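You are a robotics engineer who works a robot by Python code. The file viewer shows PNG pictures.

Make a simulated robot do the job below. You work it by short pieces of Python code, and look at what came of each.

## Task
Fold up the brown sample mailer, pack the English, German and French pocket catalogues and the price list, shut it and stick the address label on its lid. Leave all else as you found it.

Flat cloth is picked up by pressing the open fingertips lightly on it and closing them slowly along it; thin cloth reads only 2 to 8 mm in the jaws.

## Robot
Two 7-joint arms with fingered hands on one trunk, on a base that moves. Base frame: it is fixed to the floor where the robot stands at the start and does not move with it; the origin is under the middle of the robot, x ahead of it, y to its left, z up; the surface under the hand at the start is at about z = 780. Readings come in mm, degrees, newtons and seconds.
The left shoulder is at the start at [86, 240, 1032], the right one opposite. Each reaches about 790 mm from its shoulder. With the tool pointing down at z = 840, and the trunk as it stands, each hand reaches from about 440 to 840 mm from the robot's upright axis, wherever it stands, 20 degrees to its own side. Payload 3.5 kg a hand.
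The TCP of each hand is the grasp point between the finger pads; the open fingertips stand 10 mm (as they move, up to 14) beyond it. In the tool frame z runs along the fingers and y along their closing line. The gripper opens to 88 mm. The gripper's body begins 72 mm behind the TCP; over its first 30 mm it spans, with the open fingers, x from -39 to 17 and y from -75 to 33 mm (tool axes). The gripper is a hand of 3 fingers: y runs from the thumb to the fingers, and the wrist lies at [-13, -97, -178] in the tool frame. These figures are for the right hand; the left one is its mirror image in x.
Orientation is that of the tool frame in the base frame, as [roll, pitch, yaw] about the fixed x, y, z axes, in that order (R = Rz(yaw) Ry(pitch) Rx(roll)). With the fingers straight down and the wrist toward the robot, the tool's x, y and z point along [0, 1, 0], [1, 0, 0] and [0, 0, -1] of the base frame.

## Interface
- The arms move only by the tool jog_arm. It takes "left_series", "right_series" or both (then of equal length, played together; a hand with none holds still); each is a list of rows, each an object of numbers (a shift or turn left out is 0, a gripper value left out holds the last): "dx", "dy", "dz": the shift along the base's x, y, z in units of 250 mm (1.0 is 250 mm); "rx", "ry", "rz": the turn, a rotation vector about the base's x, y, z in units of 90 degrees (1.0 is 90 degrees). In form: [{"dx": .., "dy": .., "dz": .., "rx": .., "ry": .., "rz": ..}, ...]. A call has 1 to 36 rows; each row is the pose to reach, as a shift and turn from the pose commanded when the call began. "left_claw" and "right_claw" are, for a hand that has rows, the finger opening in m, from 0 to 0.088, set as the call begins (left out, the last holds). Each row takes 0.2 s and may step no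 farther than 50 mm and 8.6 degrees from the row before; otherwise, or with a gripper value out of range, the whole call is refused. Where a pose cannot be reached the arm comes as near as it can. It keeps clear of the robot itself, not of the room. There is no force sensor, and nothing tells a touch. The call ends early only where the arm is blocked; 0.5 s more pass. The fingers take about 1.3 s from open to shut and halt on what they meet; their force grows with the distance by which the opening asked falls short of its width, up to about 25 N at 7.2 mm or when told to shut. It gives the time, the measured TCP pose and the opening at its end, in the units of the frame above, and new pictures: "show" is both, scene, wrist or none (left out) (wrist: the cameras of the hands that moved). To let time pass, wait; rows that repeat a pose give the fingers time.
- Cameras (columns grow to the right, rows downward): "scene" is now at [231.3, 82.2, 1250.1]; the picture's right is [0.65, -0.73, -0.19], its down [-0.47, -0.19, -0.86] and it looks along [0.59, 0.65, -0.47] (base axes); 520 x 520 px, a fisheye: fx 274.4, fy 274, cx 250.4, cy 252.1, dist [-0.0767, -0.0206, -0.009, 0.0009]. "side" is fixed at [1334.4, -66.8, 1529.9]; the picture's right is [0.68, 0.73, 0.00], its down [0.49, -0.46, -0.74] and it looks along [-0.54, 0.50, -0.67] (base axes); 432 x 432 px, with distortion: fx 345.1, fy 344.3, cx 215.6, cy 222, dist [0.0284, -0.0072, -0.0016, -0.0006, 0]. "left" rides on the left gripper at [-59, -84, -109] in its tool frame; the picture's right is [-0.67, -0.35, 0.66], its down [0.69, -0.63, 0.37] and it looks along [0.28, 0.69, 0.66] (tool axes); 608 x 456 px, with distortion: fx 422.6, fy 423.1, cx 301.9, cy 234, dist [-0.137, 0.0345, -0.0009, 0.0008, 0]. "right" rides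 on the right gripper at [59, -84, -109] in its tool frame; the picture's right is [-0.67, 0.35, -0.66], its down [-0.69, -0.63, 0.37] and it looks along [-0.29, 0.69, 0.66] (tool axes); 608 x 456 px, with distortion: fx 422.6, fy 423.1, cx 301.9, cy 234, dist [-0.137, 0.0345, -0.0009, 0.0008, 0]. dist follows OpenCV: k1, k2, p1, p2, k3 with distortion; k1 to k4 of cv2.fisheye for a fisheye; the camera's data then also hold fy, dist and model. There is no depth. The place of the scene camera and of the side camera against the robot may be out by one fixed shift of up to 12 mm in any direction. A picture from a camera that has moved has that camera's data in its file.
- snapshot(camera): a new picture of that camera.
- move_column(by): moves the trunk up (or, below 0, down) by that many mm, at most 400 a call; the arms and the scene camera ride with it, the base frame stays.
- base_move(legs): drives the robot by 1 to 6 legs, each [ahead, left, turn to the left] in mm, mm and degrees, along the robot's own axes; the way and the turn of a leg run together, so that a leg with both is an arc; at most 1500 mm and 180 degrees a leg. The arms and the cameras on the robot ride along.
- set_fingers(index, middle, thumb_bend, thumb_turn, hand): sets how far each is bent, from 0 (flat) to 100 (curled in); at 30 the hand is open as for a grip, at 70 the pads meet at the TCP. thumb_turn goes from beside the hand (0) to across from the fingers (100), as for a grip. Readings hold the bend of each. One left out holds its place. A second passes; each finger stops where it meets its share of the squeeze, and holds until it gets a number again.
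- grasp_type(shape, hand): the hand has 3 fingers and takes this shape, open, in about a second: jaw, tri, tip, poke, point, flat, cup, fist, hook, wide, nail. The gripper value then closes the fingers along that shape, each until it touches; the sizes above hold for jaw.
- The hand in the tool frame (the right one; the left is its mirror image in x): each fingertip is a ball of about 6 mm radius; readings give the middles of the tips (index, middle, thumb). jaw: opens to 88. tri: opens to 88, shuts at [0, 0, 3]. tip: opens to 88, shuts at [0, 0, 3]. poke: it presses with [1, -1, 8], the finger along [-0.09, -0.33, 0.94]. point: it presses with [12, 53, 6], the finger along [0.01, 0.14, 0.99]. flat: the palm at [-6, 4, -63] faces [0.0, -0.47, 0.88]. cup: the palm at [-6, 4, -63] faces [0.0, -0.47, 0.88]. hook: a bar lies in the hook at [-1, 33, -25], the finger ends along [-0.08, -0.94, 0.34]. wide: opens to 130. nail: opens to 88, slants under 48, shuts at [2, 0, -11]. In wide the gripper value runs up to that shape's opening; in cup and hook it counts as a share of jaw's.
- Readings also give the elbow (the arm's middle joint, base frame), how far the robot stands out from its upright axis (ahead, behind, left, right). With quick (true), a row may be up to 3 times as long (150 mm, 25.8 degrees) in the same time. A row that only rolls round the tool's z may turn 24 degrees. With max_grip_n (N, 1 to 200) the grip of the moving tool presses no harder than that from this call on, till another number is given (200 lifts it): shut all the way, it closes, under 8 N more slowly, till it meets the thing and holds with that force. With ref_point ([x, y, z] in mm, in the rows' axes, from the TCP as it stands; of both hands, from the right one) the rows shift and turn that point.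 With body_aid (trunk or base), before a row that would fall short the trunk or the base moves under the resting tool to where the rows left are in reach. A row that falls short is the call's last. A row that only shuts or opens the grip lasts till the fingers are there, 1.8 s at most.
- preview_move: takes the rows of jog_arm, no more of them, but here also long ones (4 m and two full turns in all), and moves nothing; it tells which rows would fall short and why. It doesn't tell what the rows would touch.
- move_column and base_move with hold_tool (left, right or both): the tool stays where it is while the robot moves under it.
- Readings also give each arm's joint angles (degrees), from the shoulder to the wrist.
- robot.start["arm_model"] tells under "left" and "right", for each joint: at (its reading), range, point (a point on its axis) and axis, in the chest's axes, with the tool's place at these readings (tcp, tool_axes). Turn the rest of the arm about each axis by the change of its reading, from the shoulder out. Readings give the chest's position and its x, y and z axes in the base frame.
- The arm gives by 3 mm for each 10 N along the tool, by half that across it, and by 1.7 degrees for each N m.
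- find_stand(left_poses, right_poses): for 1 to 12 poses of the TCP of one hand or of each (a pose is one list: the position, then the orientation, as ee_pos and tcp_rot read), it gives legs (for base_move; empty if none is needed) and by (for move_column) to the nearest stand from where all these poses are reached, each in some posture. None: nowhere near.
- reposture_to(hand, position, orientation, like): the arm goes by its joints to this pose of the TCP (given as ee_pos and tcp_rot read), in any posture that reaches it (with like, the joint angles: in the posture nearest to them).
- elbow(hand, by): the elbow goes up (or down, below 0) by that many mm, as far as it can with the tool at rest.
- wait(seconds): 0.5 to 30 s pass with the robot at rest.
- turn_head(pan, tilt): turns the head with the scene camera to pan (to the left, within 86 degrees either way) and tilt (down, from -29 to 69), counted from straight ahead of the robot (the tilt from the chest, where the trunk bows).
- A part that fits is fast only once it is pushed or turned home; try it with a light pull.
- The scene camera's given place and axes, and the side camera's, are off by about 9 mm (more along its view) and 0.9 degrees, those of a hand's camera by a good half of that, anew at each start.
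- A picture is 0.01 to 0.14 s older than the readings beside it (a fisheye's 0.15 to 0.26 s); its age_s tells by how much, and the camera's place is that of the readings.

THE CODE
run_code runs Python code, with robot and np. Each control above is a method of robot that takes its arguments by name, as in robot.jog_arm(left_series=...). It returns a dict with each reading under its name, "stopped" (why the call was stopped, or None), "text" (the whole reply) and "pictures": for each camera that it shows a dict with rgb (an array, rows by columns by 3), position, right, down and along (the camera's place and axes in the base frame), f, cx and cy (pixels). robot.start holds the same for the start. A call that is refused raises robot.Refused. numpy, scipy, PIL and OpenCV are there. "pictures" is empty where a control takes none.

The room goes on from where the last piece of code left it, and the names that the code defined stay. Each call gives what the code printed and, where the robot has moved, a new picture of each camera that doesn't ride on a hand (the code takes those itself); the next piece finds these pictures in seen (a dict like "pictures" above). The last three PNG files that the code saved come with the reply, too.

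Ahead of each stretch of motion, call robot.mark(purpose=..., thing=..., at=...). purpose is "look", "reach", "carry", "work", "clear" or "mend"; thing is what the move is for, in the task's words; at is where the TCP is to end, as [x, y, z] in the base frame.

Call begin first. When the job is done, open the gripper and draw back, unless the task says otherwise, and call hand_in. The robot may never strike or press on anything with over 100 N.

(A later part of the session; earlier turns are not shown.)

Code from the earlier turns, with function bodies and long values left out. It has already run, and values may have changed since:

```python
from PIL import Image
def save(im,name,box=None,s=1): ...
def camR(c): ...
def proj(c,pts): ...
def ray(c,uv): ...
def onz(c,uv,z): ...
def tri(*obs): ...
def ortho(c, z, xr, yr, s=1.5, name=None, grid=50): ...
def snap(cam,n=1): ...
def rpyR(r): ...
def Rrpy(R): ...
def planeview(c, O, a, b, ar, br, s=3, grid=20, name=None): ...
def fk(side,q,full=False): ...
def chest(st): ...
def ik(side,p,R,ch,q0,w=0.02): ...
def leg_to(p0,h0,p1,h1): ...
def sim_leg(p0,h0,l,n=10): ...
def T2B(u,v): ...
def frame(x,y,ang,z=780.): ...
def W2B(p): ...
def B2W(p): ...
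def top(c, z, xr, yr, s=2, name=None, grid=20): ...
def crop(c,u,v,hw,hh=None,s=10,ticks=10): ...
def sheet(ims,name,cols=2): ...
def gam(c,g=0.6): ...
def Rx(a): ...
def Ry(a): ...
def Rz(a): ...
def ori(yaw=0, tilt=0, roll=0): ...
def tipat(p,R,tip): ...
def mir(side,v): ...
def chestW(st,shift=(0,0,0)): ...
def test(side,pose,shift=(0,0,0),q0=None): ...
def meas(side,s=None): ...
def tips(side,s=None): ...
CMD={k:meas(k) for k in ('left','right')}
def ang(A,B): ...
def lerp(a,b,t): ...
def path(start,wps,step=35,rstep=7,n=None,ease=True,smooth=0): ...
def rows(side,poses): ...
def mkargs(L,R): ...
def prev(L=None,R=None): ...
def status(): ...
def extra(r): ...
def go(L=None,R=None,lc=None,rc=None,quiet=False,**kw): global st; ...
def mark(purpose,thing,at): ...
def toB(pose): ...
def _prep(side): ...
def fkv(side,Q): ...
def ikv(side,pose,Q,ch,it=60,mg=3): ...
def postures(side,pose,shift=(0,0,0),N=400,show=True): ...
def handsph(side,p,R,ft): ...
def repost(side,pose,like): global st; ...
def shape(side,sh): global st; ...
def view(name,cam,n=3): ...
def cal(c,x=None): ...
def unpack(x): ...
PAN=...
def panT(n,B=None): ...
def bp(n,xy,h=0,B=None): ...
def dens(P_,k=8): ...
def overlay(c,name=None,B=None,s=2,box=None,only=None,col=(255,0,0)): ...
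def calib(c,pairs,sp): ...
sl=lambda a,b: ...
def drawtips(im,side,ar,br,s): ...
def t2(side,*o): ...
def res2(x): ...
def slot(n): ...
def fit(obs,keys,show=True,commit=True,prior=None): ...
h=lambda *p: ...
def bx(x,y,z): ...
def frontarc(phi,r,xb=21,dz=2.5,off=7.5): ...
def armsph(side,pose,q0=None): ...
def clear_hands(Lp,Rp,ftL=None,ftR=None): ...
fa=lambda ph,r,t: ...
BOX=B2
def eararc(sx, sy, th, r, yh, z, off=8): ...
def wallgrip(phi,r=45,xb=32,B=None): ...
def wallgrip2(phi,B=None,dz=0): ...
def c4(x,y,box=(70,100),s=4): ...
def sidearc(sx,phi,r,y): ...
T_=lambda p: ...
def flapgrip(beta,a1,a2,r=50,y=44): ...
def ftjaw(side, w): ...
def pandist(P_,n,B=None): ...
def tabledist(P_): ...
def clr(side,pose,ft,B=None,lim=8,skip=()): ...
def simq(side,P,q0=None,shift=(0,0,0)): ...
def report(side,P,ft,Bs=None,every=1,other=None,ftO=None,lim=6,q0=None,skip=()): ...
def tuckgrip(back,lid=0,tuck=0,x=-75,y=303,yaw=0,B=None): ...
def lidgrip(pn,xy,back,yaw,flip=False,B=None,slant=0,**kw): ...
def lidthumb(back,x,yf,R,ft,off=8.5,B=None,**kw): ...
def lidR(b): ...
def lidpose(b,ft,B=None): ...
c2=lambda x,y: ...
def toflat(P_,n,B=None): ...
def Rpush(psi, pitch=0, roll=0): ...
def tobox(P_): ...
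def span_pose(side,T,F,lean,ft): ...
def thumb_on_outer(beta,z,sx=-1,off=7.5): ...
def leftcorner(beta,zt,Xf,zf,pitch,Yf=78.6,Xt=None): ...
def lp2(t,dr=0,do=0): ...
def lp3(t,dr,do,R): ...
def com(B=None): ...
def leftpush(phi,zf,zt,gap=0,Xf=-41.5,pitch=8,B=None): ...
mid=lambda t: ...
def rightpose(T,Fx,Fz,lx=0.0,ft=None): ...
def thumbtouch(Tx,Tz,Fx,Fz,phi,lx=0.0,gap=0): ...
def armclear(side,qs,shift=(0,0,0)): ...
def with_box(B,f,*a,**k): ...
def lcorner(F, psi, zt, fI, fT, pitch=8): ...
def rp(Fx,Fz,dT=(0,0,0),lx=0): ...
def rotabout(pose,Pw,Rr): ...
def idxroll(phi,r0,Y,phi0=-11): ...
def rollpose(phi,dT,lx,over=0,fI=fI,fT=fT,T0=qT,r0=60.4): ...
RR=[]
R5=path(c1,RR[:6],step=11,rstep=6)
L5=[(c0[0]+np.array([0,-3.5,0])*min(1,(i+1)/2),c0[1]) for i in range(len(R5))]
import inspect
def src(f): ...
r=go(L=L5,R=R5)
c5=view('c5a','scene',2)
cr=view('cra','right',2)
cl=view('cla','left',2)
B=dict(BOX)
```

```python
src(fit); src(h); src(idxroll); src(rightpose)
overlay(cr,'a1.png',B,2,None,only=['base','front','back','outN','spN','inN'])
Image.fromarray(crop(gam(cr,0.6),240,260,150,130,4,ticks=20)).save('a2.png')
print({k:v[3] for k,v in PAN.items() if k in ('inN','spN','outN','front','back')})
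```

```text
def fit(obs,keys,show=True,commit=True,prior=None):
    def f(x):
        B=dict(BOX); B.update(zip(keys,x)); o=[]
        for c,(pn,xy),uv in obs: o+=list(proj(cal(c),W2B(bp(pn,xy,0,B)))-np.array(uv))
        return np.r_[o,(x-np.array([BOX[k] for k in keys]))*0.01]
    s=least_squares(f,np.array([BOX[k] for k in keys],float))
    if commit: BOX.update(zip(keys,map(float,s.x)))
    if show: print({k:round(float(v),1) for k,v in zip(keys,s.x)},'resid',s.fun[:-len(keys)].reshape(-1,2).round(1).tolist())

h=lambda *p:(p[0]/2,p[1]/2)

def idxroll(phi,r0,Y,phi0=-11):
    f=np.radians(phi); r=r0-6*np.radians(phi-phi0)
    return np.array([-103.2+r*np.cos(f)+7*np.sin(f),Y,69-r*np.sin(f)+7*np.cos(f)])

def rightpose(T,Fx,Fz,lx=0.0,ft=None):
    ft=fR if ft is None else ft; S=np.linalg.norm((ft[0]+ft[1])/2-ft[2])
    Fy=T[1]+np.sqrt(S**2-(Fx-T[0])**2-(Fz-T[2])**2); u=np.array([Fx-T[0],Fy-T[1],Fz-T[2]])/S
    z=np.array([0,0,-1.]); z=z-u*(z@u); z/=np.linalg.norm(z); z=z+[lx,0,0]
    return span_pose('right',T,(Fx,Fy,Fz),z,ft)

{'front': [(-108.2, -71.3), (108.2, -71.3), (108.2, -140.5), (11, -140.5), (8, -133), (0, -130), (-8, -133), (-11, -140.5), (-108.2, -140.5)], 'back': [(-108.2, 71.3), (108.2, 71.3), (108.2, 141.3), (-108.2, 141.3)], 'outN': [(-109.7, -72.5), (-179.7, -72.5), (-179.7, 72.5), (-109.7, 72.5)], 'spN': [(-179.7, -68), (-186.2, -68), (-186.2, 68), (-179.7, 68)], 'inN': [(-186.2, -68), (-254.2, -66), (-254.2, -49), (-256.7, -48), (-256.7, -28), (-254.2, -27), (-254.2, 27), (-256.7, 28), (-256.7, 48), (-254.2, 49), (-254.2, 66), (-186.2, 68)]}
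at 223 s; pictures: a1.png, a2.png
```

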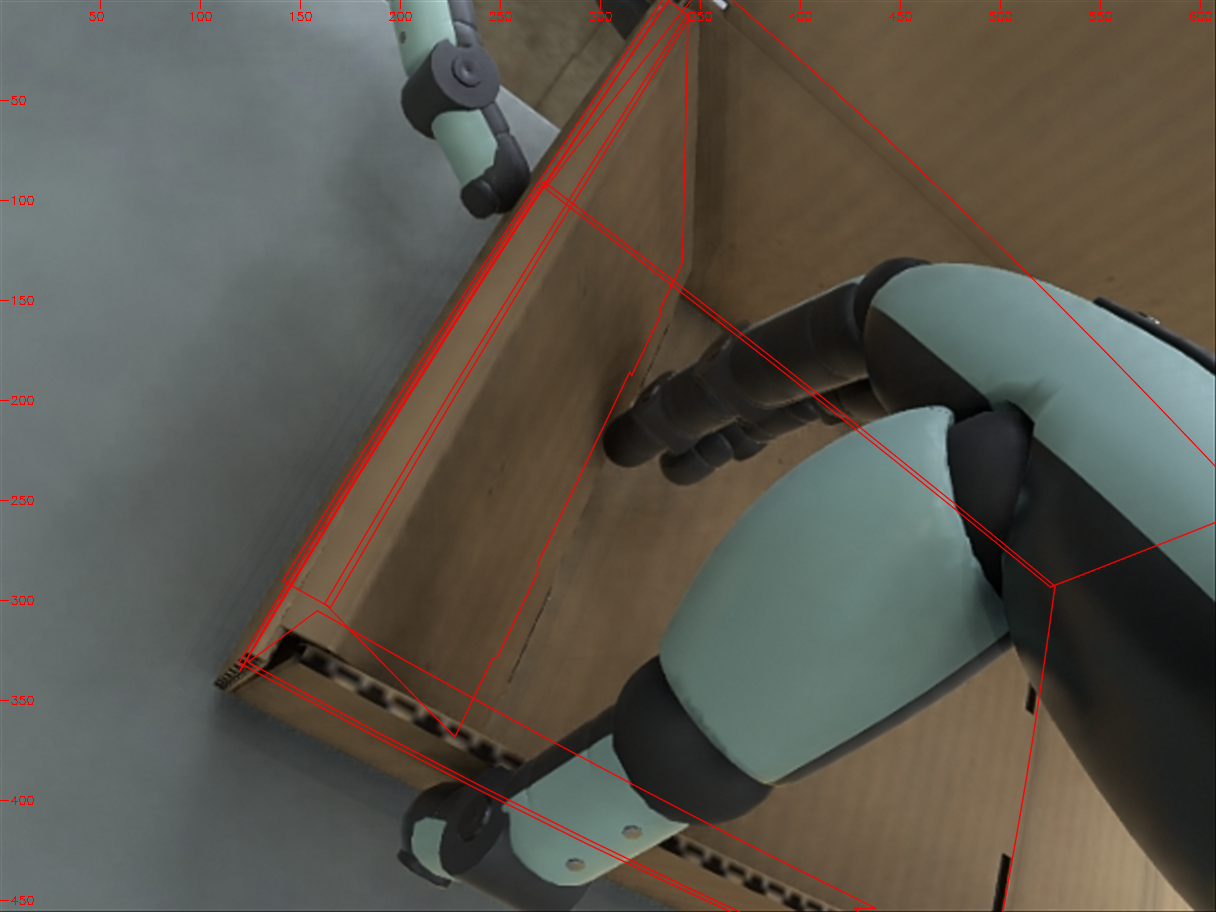

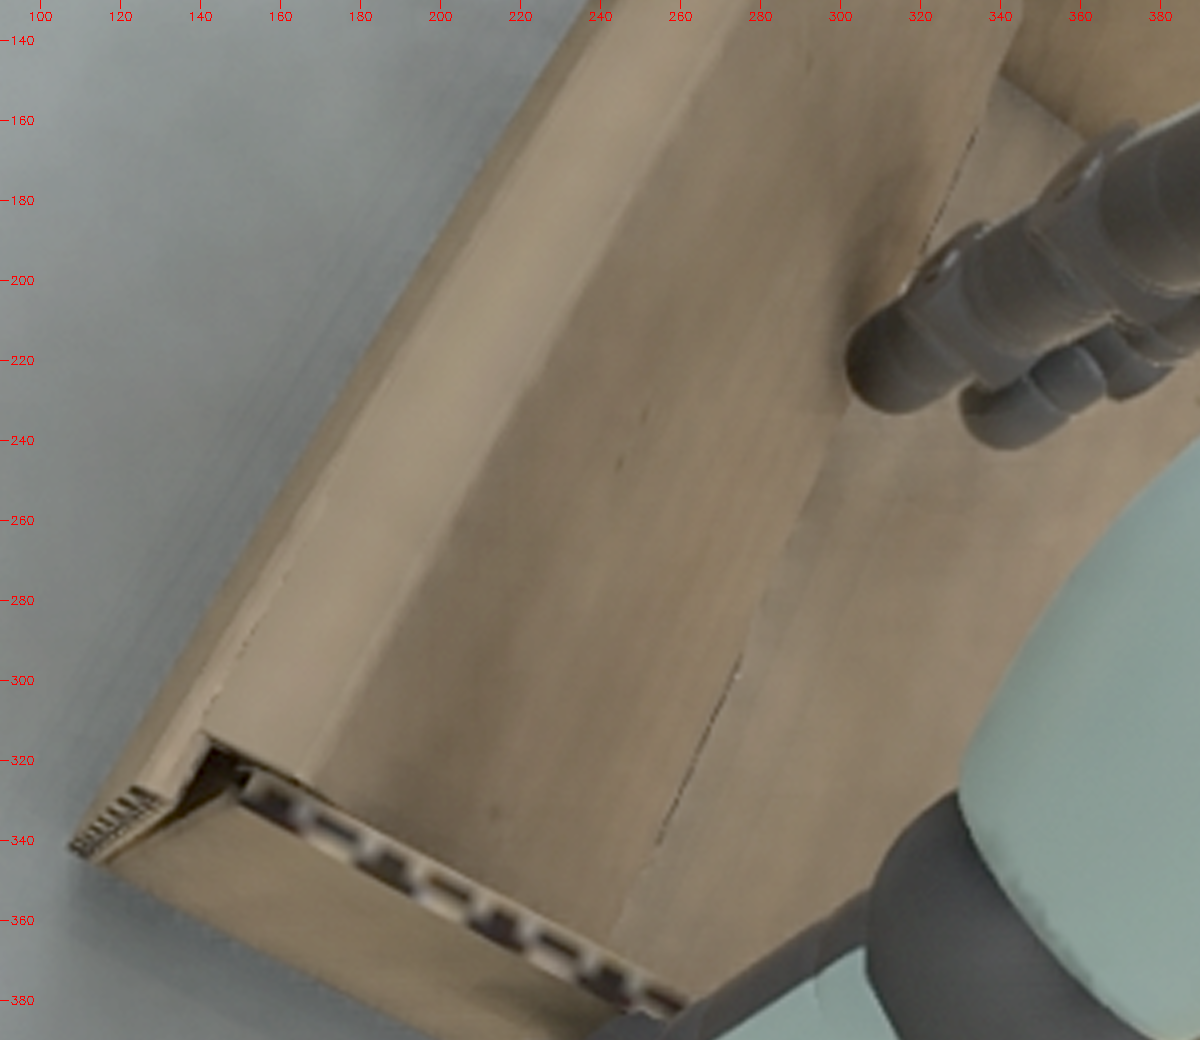

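```python
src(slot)
BOX['spN']=90; BOX['inN']=58
obs=[(cr,('outN',(-109.7,-72.5)),(112,344)),(cr,('spN',(-179.7,-68)),(141,316)),(cr,('inN',(-256.7,-48)),(254,341)),(cr,('inN',(-256.7,-28)),(275,293)),
(cr,('inN',(-256.7,28)),(321,193)),(cr,('inN',(-256.7,48)),(334,162)),(cr,('inN',(-254.2,66)),(345,137)),
(cr,('base',(104.3,-23)),(503.5,428)),(cr,('base',(104.3,23)),(514.5,356)),
(cl,('base',(104.3,53)),h(784,459)),(cl,('base',(104.3,23)),h(832,514))]
fit(obs,['x','y','a','outN','spN','inN'])
overlay(cr,'a1.png',None,2,None,only=['base','front','back','outN','spN','inN'])
overlay(cl,'a2.png',None,2,None,only=['base','front','back','outN','spN','inN','lid','dN','outF'])
print(tobox(tips('right')).round(1) if tips('right') is not None else None)
print(tobox(tips('left')).round(1))
```

```text
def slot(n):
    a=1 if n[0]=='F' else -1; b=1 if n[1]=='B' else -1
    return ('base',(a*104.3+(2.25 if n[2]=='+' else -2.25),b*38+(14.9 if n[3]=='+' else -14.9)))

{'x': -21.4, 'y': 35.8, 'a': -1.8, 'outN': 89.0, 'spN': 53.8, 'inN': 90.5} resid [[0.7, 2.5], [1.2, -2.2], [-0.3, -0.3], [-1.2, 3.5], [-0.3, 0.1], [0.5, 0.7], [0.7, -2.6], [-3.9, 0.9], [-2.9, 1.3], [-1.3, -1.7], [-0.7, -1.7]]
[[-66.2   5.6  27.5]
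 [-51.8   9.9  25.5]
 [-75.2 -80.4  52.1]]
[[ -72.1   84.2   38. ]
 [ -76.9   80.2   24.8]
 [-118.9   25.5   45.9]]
at 223 s; pictures: a1.png, a2.png
```

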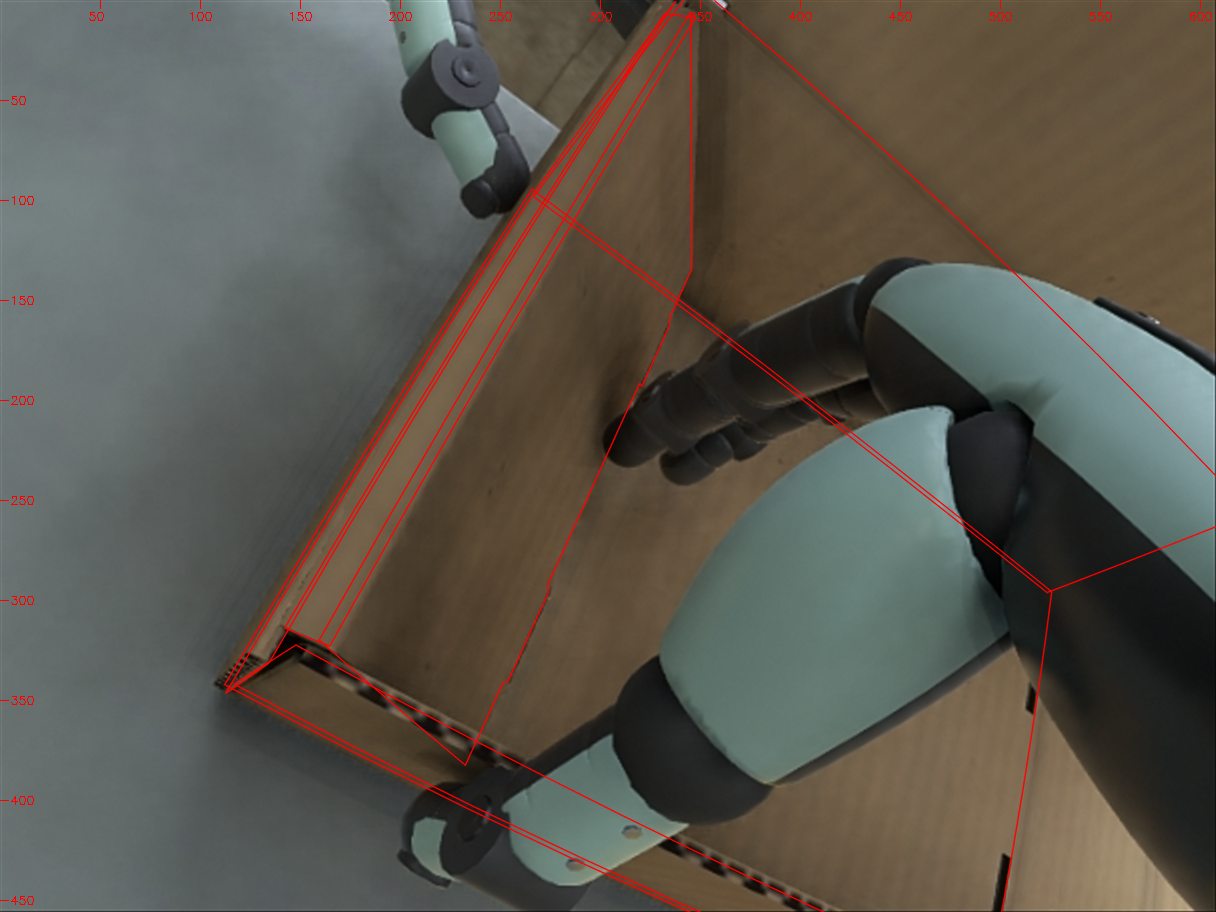

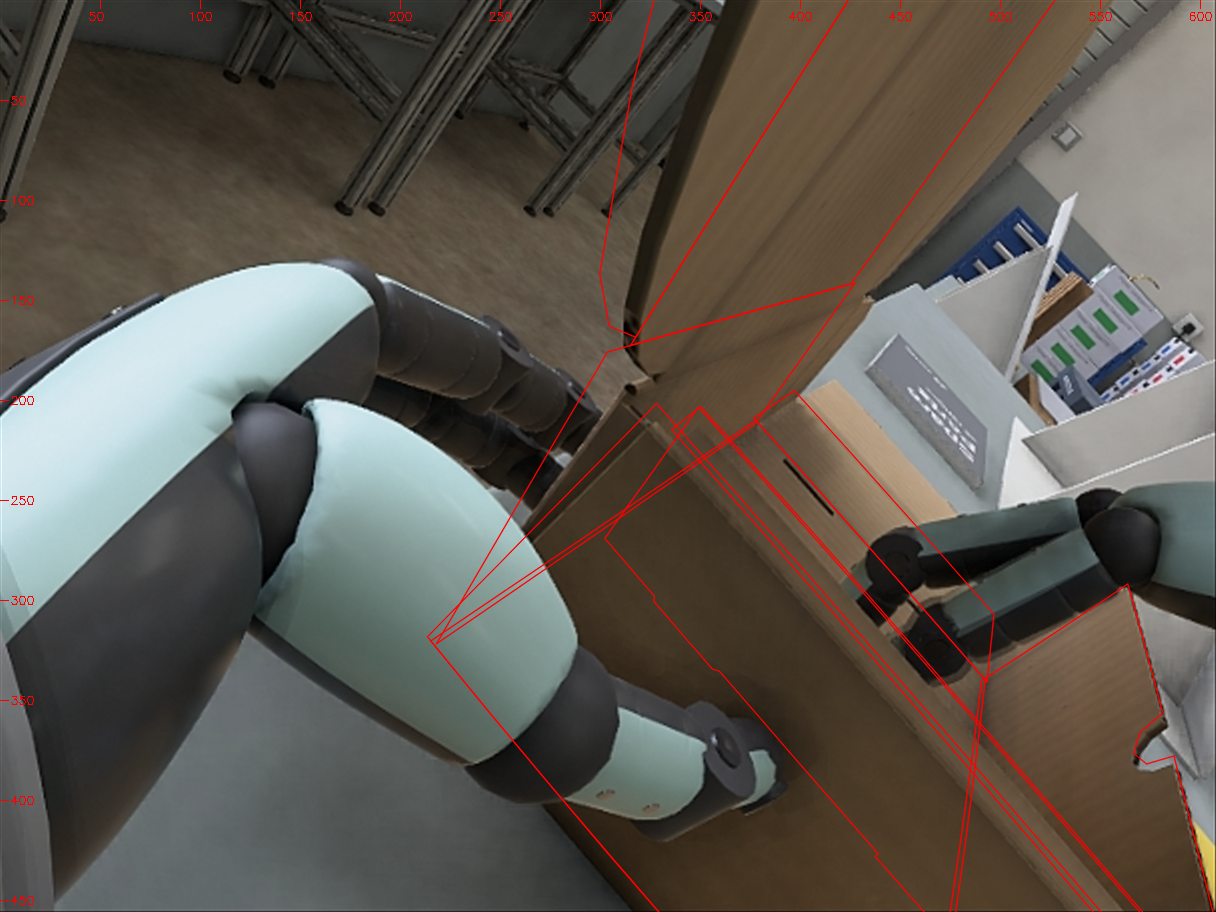

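```python
ftR=np.array([[4.8,42.8,4.5],[-8.8,49.4,3.4],[2.1,-46.9,-0.2]])
for p in RR[5:]:
    T=p[0]+ftR@p[1].T
    print(tobox(T).round(1).tolist())
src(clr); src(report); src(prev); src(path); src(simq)
```

```text
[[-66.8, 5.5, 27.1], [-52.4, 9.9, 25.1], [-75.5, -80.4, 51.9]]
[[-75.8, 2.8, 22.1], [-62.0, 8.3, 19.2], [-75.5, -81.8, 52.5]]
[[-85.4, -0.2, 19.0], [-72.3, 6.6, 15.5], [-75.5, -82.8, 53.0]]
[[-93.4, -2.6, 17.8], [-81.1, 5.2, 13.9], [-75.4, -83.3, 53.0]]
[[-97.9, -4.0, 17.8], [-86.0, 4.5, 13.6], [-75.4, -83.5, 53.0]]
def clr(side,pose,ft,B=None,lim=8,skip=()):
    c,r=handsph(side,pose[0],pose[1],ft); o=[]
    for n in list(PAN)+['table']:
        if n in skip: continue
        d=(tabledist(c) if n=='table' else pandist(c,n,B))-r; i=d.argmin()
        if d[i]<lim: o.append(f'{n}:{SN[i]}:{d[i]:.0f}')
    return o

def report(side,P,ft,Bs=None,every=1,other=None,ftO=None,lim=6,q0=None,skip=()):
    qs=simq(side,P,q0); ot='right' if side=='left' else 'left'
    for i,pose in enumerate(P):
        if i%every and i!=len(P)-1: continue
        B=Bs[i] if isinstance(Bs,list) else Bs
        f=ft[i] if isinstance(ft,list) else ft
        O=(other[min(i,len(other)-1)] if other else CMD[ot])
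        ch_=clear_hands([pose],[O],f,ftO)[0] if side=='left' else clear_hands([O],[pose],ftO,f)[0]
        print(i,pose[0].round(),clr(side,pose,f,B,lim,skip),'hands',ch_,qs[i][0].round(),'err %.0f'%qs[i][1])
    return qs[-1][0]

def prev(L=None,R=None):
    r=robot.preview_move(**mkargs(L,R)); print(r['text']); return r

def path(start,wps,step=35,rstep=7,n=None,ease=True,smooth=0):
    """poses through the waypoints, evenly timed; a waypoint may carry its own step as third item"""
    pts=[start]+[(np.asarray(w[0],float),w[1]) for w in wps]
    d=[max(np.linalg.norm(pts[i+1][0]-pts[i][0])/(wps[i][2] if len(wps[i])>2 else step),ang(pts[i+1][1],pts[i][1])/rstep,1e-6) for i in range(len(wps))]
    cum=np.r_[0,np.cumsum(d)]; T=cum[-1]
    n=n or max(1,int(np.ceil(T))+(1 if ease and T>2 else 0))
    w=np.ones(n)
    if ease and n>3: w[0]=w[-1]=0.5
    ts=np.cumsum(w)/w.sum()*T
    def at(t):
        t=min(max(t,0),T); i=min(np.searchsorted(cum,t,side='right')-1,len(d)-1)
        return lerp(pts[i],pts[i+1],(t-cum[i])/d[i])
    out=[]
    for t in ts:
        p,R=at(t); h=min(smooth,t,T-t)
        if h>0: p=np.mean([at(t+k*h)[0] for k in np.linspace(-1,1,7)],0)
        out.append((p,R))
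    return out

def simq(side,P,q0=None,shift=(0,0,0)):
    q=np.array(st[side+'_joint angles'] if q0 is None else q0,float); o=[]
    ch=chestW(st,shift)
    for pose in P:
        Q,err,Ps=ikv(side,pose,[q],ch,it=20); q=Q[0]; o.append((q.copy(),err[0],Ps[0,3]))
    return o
at 223 s; pictures: none, as the robot has not moved
```

```python
fI2=ftR[0]; fT2=ftR[2]
T0=np.array([-75.5,-80.4,51.9])
def rp2(X,Z,lx,dT=(0,0,0)):
    return rightpose(T0+np.array(dT,float),X,Z,lx,ft=np.array([fI2,fI2,fT2]))
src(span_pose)
for lx in (-0.6,-0.5,-0.4,-0.3,-0.2,-0.1,0,0.1):
    p=rp2(-66.8,27.1,lx); print(lx,ang(p[1],CMD['right'][1]).round(1) if hasattr(ang(p[1],CMD['right'][1]),'round') else ang(p[1],CMD['right'][1]),(p[0]-CMD['right'][0]).round(1))
for lx in (-0.6,-0.5,-0.4,-0.3,-0.2,-0.1,0,0.1):
    p=rp2(-100,14,lx); print(lx,round(float(ang(p[1],RR[-1][1])),1),tobox(p[0]+ftR@p[1].T).round(1).tolist(),clr('right',p,ftR,dict(BOX,spN=80,inN=101),10))
```

```text
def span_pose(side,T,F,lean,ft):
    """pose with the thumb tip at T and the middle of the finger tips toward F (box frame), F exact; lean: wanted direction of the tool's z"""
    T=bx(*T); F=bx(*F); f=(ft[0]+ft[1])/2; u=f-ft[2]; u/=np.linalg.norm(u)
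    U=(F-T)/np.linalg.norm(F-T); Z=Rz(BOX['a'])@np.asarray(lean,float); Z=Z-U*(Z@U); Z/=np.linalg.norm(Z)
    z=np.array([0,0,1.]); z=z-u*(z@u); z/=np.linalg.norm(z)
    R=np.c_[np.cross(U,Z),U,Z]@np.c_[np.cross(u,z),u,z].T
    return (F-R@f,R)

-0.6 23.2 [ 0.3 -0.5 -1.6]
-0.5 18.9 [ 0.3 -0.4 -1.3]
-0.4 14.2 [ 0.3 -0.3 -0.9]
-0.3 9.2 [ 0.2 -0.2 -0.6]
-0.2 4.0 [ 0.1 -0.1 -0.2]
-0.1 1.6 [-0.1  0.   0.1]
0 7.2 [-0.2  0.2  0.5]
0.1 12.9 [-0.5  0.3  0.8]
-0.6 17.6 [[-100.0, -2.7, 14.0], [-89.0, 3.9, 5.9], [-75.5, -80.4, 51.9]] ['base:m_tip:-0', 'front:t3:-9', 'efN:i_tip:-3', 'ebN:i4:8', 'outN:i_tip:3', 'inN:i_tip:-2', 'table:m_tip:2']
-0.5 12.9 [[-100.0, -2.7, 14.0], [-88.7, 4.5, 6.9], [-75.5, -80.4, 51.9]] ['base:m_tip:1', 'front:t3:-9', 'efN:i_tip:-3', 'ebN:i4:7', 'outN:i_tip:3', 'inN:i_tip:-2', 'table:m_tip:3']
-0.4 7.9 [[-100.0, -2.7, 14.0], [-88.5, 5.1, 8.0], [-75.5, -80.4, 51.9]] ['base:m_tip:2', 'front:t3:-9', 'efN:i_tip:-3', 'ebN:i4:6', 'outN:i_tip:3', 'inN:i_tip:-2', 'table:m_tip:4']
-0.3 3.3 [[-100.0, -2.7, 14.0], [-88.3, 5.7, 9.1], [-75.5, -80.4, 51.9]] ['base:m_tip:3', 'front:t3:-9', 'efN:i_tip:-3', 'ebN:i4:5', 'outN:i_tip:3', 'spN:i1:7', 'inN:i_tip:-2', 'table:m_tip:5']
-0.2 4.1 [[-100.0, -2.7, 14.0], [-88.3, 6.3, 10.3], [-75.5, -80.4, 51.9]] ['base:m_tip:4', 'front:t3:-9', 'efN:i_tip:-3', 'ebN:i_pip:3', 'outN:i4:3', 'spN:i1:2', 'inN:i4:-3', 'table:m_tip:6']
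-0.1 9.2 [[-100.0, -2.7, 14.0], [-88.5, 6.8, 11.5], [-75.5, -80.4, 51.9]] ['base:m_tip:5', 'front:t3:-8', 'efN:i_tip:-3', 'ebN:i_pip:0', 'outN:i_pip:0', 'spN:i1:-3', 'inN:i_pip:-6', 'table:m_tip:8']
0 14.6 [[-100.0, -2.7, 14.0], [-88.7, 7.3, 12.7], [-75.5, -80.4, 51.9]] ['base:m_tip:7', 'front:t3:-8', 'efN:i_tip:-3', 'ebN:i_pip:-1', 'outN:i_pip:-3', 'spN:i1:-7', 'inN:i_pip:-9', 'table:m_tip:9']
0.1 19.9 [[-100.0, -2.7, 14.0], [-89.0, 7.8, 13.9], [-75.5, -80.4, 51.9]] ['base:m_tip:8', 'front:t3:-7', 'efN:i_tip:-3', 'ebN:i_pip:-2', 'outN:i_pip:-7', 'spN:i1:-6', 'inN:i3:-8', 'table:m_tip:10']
at 223 s; pictures: none, as the robot has not moved
```

```python
print('now',clr('right',CMD['right'],ftR,None,6))
for p in RR[5:]: print(clr('right',p,ftR,dict(BOX,spN=80,inN=101),4))
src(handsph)
for dT in [(0,0,0),(0,-2,3),(0,-1,6),(0,0,9),(0,-1,10),(0,0,12)]:
    p=rp2(-100,14,-0.35,dT); print(dT,tobox(p[0]+ftR@p[1].T).round(1).tolist(),clr('right',p,ftR,dict(BOX,spN=80,inN=101),6))
```

```text
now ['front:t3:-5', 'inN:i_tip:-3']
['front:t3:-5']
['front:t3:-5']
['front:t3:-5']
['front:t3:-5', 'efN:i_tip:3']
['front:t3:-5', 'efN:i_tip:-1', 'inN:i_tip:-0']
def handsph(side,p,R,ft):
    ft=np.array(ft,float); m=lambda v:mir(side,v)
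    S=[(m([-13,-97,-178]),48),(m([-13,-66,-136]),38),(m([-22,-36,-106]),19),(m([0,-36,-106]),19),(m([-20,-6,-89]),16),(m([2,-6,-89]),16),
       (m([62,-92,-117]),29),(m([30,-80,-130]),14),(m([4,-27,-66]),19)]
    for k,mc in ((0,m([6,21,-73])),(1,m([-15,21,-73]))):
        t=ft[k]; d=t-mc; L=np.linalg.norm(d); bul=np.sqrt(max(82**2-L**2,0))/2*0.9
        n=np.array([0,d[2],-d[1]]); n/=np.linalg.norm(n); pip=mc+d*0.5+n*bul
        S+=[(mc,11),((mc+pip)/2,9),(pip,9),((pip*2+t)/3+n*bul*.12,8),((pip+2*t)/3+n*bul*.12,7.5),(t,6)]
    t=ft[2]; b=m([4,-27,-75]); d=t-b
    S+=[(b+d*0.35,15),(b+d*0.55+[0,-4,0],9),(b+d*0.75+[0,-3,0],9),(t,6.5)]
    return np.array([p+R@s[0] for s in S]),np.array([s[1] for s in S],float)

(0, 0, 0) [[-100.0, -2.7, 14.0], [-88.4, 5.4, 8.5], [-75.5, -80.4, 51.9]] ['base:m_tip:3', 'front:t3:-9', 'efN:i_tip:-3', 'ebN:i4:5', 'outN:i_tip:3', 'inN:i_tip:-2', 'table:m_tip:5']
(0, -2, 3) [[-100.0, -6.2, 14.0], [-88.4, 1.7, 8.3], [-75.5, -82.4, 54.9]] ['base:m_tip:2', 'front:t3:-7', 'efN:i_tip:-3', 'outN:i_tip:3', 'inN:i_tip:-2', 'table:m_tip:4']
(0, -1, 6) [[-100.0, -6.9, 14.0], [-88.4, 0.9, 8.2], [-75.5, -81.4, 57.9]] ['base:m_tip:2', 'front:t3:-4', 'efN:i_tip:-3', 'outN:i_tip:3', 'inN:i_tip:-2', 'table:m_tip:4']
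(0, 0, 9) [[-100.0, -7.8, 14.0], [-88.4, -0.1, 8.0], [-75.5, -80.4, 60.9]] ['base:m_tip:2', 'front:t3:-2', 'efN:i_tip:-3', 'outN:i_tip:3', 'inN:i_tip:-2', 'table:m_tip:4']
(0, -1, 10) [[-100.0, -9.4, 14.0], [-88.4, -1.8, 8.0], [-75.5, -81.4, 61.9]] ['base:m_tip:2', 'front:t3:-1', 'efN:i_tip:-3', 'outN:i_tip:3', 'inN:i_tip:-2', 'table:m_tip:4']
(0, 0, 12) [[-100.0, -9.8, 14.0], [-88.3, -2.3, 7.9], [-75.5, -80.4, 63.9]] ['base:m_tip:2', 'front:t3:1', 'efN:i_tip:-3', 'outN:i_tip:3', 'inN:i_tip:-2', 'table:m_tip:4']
at 223 s; pictures: none, as the robot has not moved
```

```python
K=[(-71.3,24.2),(-76.5,21.3),(-82,18.7),(-87.5,16.7),(-92.5,15.3),(-96.5,14.6),(-99,14.2),(-100.3,13.8)]
R6=[]
for (X,Z) in K:
    t=(X+66.8)/(-100.3+66.8)
    R6.append(rp2(X,Z,-0.13-0.22*t,(0,-1.5*t,5*t)))
for p in R6: print(clr('right',p,ftR,dict(BOX,spN=80,inN=101),3))
prev(R=R6)
```

```text
['front:t3:-6']
['front:t3:-6']
['front:t3:-6']
['front:t3:-6']
['front:t3:-6']
['front:t3:-5', 'efN:i_tip:0', 'inN:i_tip:1']
['base:m_tip:3', 'front:t3:-5', 'efN:i_tip:-2', 'inN:i_tip:-1']
['base:m_tip:2', 'front:t3:-5', 'efN:i_tip:-4', 'outN:i_tip:3', 'inN:i_tip:-3']
every row is in reach
right fingertips at the last pose, as now bent (base frame): [[791.0, 808.0, 798.0], [804.0, 801.0, 790.0], [728.0, 765.0, 838.0]]
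at 225 s; pictures: scene, side
```

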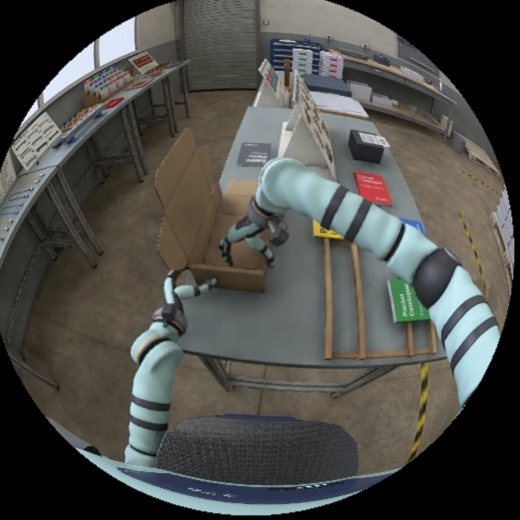

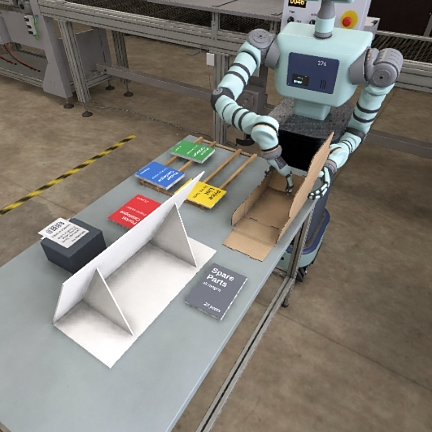

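```python
mark('work','inner side wall of the mailer',R6[-1][0])
r=go(R=R6)
print(r['stopped']); print(r['text'][:600])
c5=view('c5a','scene',1); c3=view('c3a','side',1); cr=view('cra','right',2); cl=view('cla','left',2)
B=dict(BOX); B['spN']=85; B['inN']=96
overlay(cr,'a1.png',B,2,None,only=['base','front','outN','spN','inN'])
Image.fromarray(crop(gam(cr,0.7),304,228,304,228,2,ticks=50)).save('a2.png')
Image.fromarray(crop(gam(cl,0.7),304,228,304,228,2,ticks=50)).save('a3.png')
```

```text
>> right joints allow a turn about the tool's z of: [130.0, -10.0]
left tcp [-120.    92.8  822.5] off [-1.1 -1.4  1.2] ang 0.3 w 64.4 q [ -8.  -5. -10. 120.   3. -30.  98.] elbow [-602.  149.  818.]
    tips [[-92.6, 119.4, 820.8], [-96.1, 118.7, 807.4], [-144.0, 61.1, 827.4]] tool [[-5.3, 37.7, 3.4], [8.5, 37.2, 3.2], [1.6, -40.0, 2.1]] [42.0, 42.0, 40.0, 99.0]
right tcp [-104.9   -3.8  819.5] off [ 2.4 -1.   1.8] ang 1.0 w 75.2 q [  83.    8.  -59.   49.  120. -111.   -3.] elbow [-227. -226. 1032.]
    tips [[-117.8, 28.9, 800.0], [-106.8, 38.7, 792.6], [-98.7, -46.4, 841.9]] tool [[4.5, 39.8, 3.9], [-8.8, 49.4, 3.4], [3.5, -48.4, -0.4]] [38.0, 30.0, 38.0, 96.0]
None
t: 227.4
left_ee_pos: [851.7, 825.9, 822.5]
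left_tcp_rot: [-130.0, 77.2, 116.6]
left_gripper_width: 64.4
left_shape: jaw
left_bend: [42.0, 42.0, 40.0, 99.0]
left_fingertips: [[-5.3, 37.7, 3.4], [8.5, 37.2, 3.2], [1.6, -40.0, 2.1]]
left_joint angles: [-8.1, -5.1, -9.7, 120.4, 2.6, -29.7, 98.1]
left_elbow: [764.2, 1302.7, 818.0]
right_ee_pos: [763.7, 783.2, 819.5]
right_tcp_rot: [-153.0, -15.8, 111.7]
right_gripper_width: 75.2
right_shape: jaw
right_bend: [38.0, 30.0, 38.0, 96.0]
right_fingertips: [[4.5, 39.8, 3.9], [-8.8, 49.4, 3.4], [3.5, -48.4, -0.4]]
right_joint angles: [83.4, 7.8, -59.3, 48
at 228 s; pictures: scene, side, a1.png, a2.png, a3.png
```

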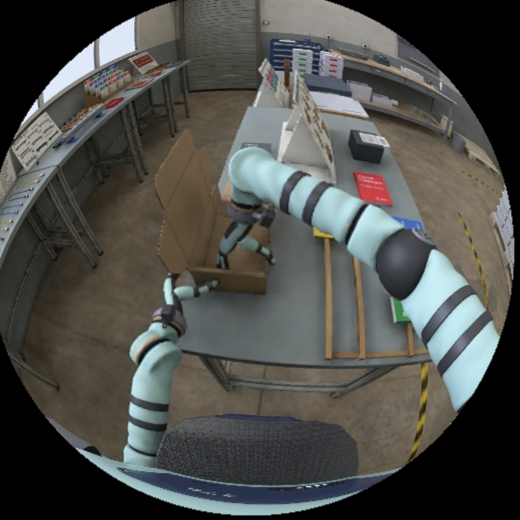

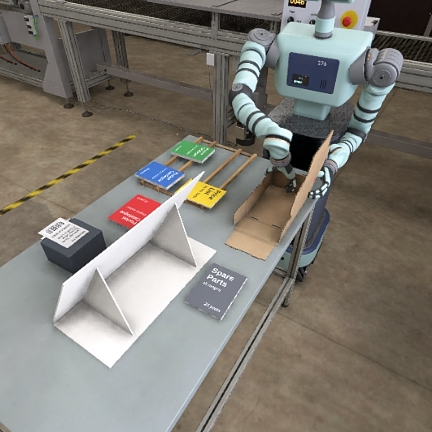

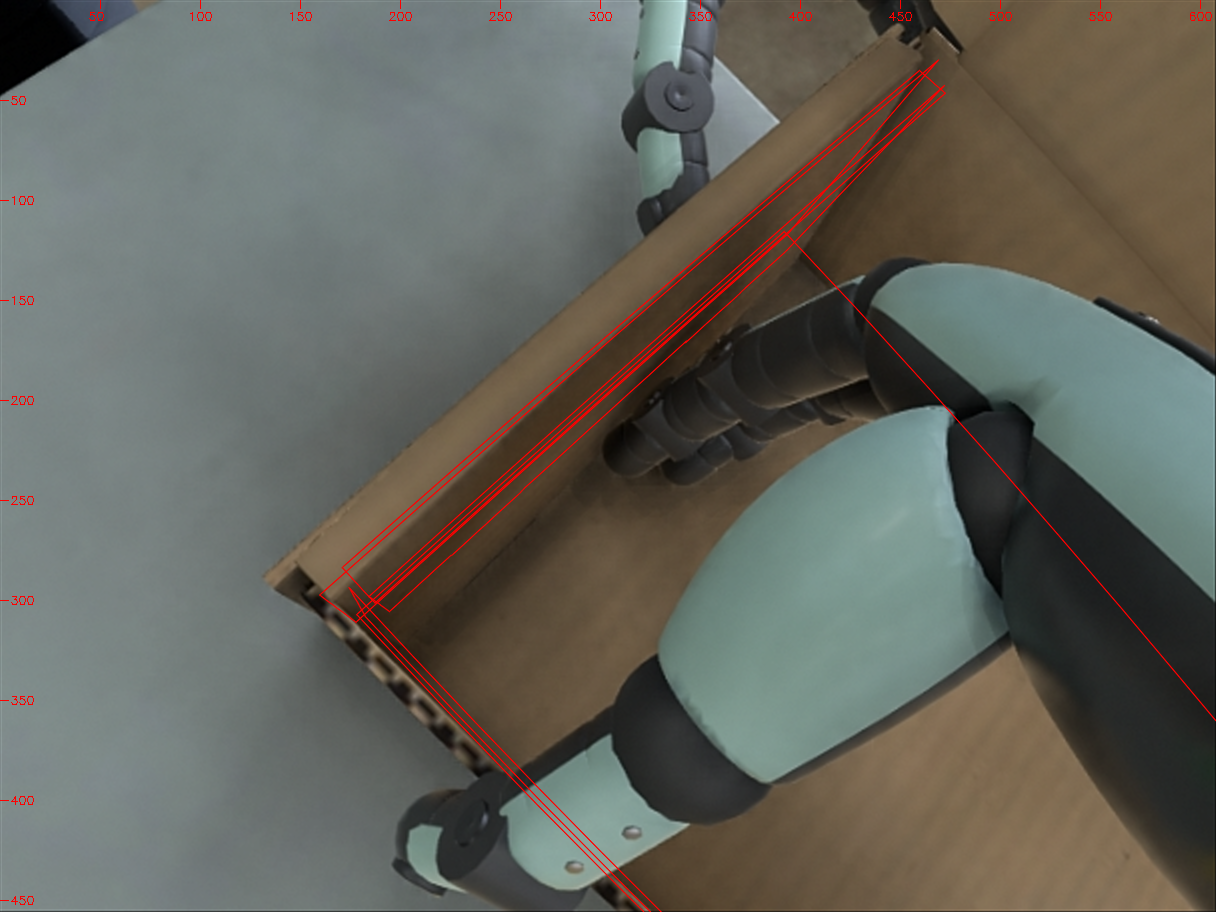

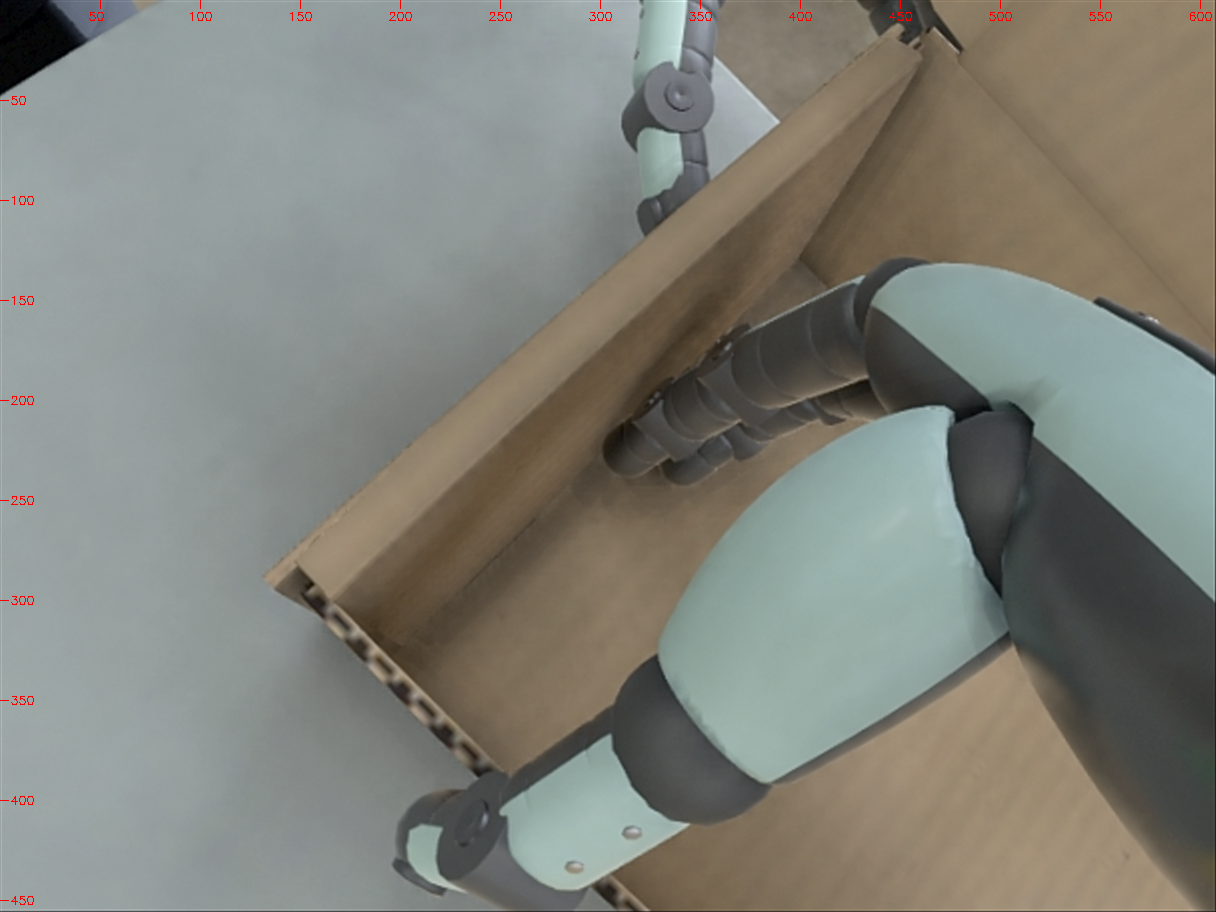

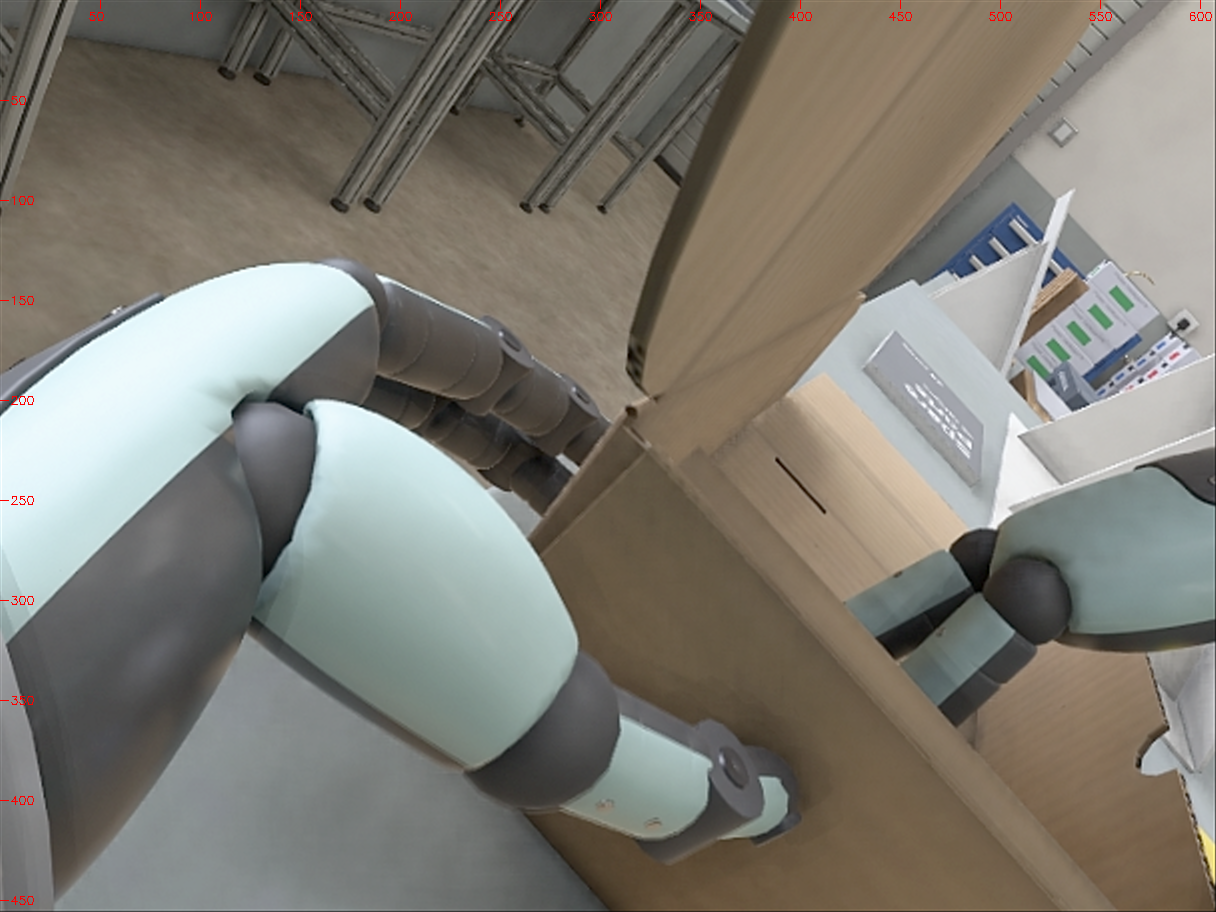

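```python
BOX['spN']=75; BOX['inN']=96
obs=[(cr,('outN',(-179.7,-72.5)),h(270,577)),(cr,('spN',(-179.7,-68)),h(298,566)),(cr,('spN',(-186.2,-68)),h(332,604)),
(cr,('outN',(-179.7,72.5)),h(897,29)),(cr,('spN',(-186.2,68)),h(921,55)),(cr,('inN',(-254.2,66)),h(800,257)),
(cr,('inN',(-256.7,-48)),h(467,582)),(cr,('inN',(-256.7,-28)),h(537,517)),
(cl,('base',(104.3,53)),h(776,458)),(cl,('base',(104.3,23)),h(825,512)),(cl,('outN',(-179.7,72.5)),h(648,446))]
fit(obs,['x','y','a','outN','spN','inN'],commit=False)
fit(obs,['x','y','a','outN','spN','inN','dz','pitch','roll'],commit=False)
fit(obs,['x','y','a','outN','spN','inN'])
overlay(cr,'a1.png',None,2,None,only=['base','front','back','outN','spN','inN'])
Image.fromarray(crop(gam(cr,0.55),270,240,110,100,5,ticks=20)).save('a2.png')
print(tobox(tips('right')).round(1)); print(tobox(tips('left')).round(1))
print(tobox(bp('inN',np.array([[-186.2,0],[-254.2,0],[-256.7,0]]))).round(1))
```

```text
{'x': -25.5, 'y': 35.6, 'a': -0.2, 'outN': 87.1, 'spN': 62.0, 'inN': 110.2} resid [[3.5, 4.7], [1.7, -2.8], [-1.8, -7.5], [0.5, 3.5], [-4.6, 1.3], [-2.9, 2.2], [-0.5, 2.0], [-2.5, 2.0], [-2.1, -0.9], [-1.5, -0.4], [2.5, -2.1]]
{'x': -55.9, 'y': 36.9, 'a': -0.2, 'outN': 113.9, 'spN': 42.6, 'inN': 104.5, 'dz': 8.0, 'pitch': -1.8, 'roll': 1.2} resid [[3.4, 5.2], [1.1, -2.3], [-1.7, -6.1], [0.0, 1.7], [-5.0, 0.6], [-1.6, 0.4], [1.1, 0.5], [-1.2, 0.7], [-1.4, -2.0], [1.2, 1.9], [3.9, -2.4]]
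{'x': -25.5, 'y': 35.6, 'a': -0.2, 'outN': 87.1, 'spN': 62.0, 'inN': 110.2} resid [[3.5, 4.7], [1.7, -2.8], [-1.8, -7.5], [0.5, 3.5], [-4.6, 1.3], [-2.9, 2.2], [-0.5, 2.0], [-2.5, 2.0], [-2.1, -0.9], [-1.5, -0.4], [2.5, -2.1]]
[[-92.3  -7.1  17.6]
 [-81.3   2.7  10.2]
 [-72.8 -82.3  59.5]]
[[ -67.4   83.5   38.4]
 [ -70.9   82.7   25. ]
 [-118.5   25.    45. ]]
[[-108.7    0.    72.1]
 [ -96.     0.     5.3]
 [ -95.6    0.     2.8]]
at 228 s; pictures: a1.png, a2.png
```

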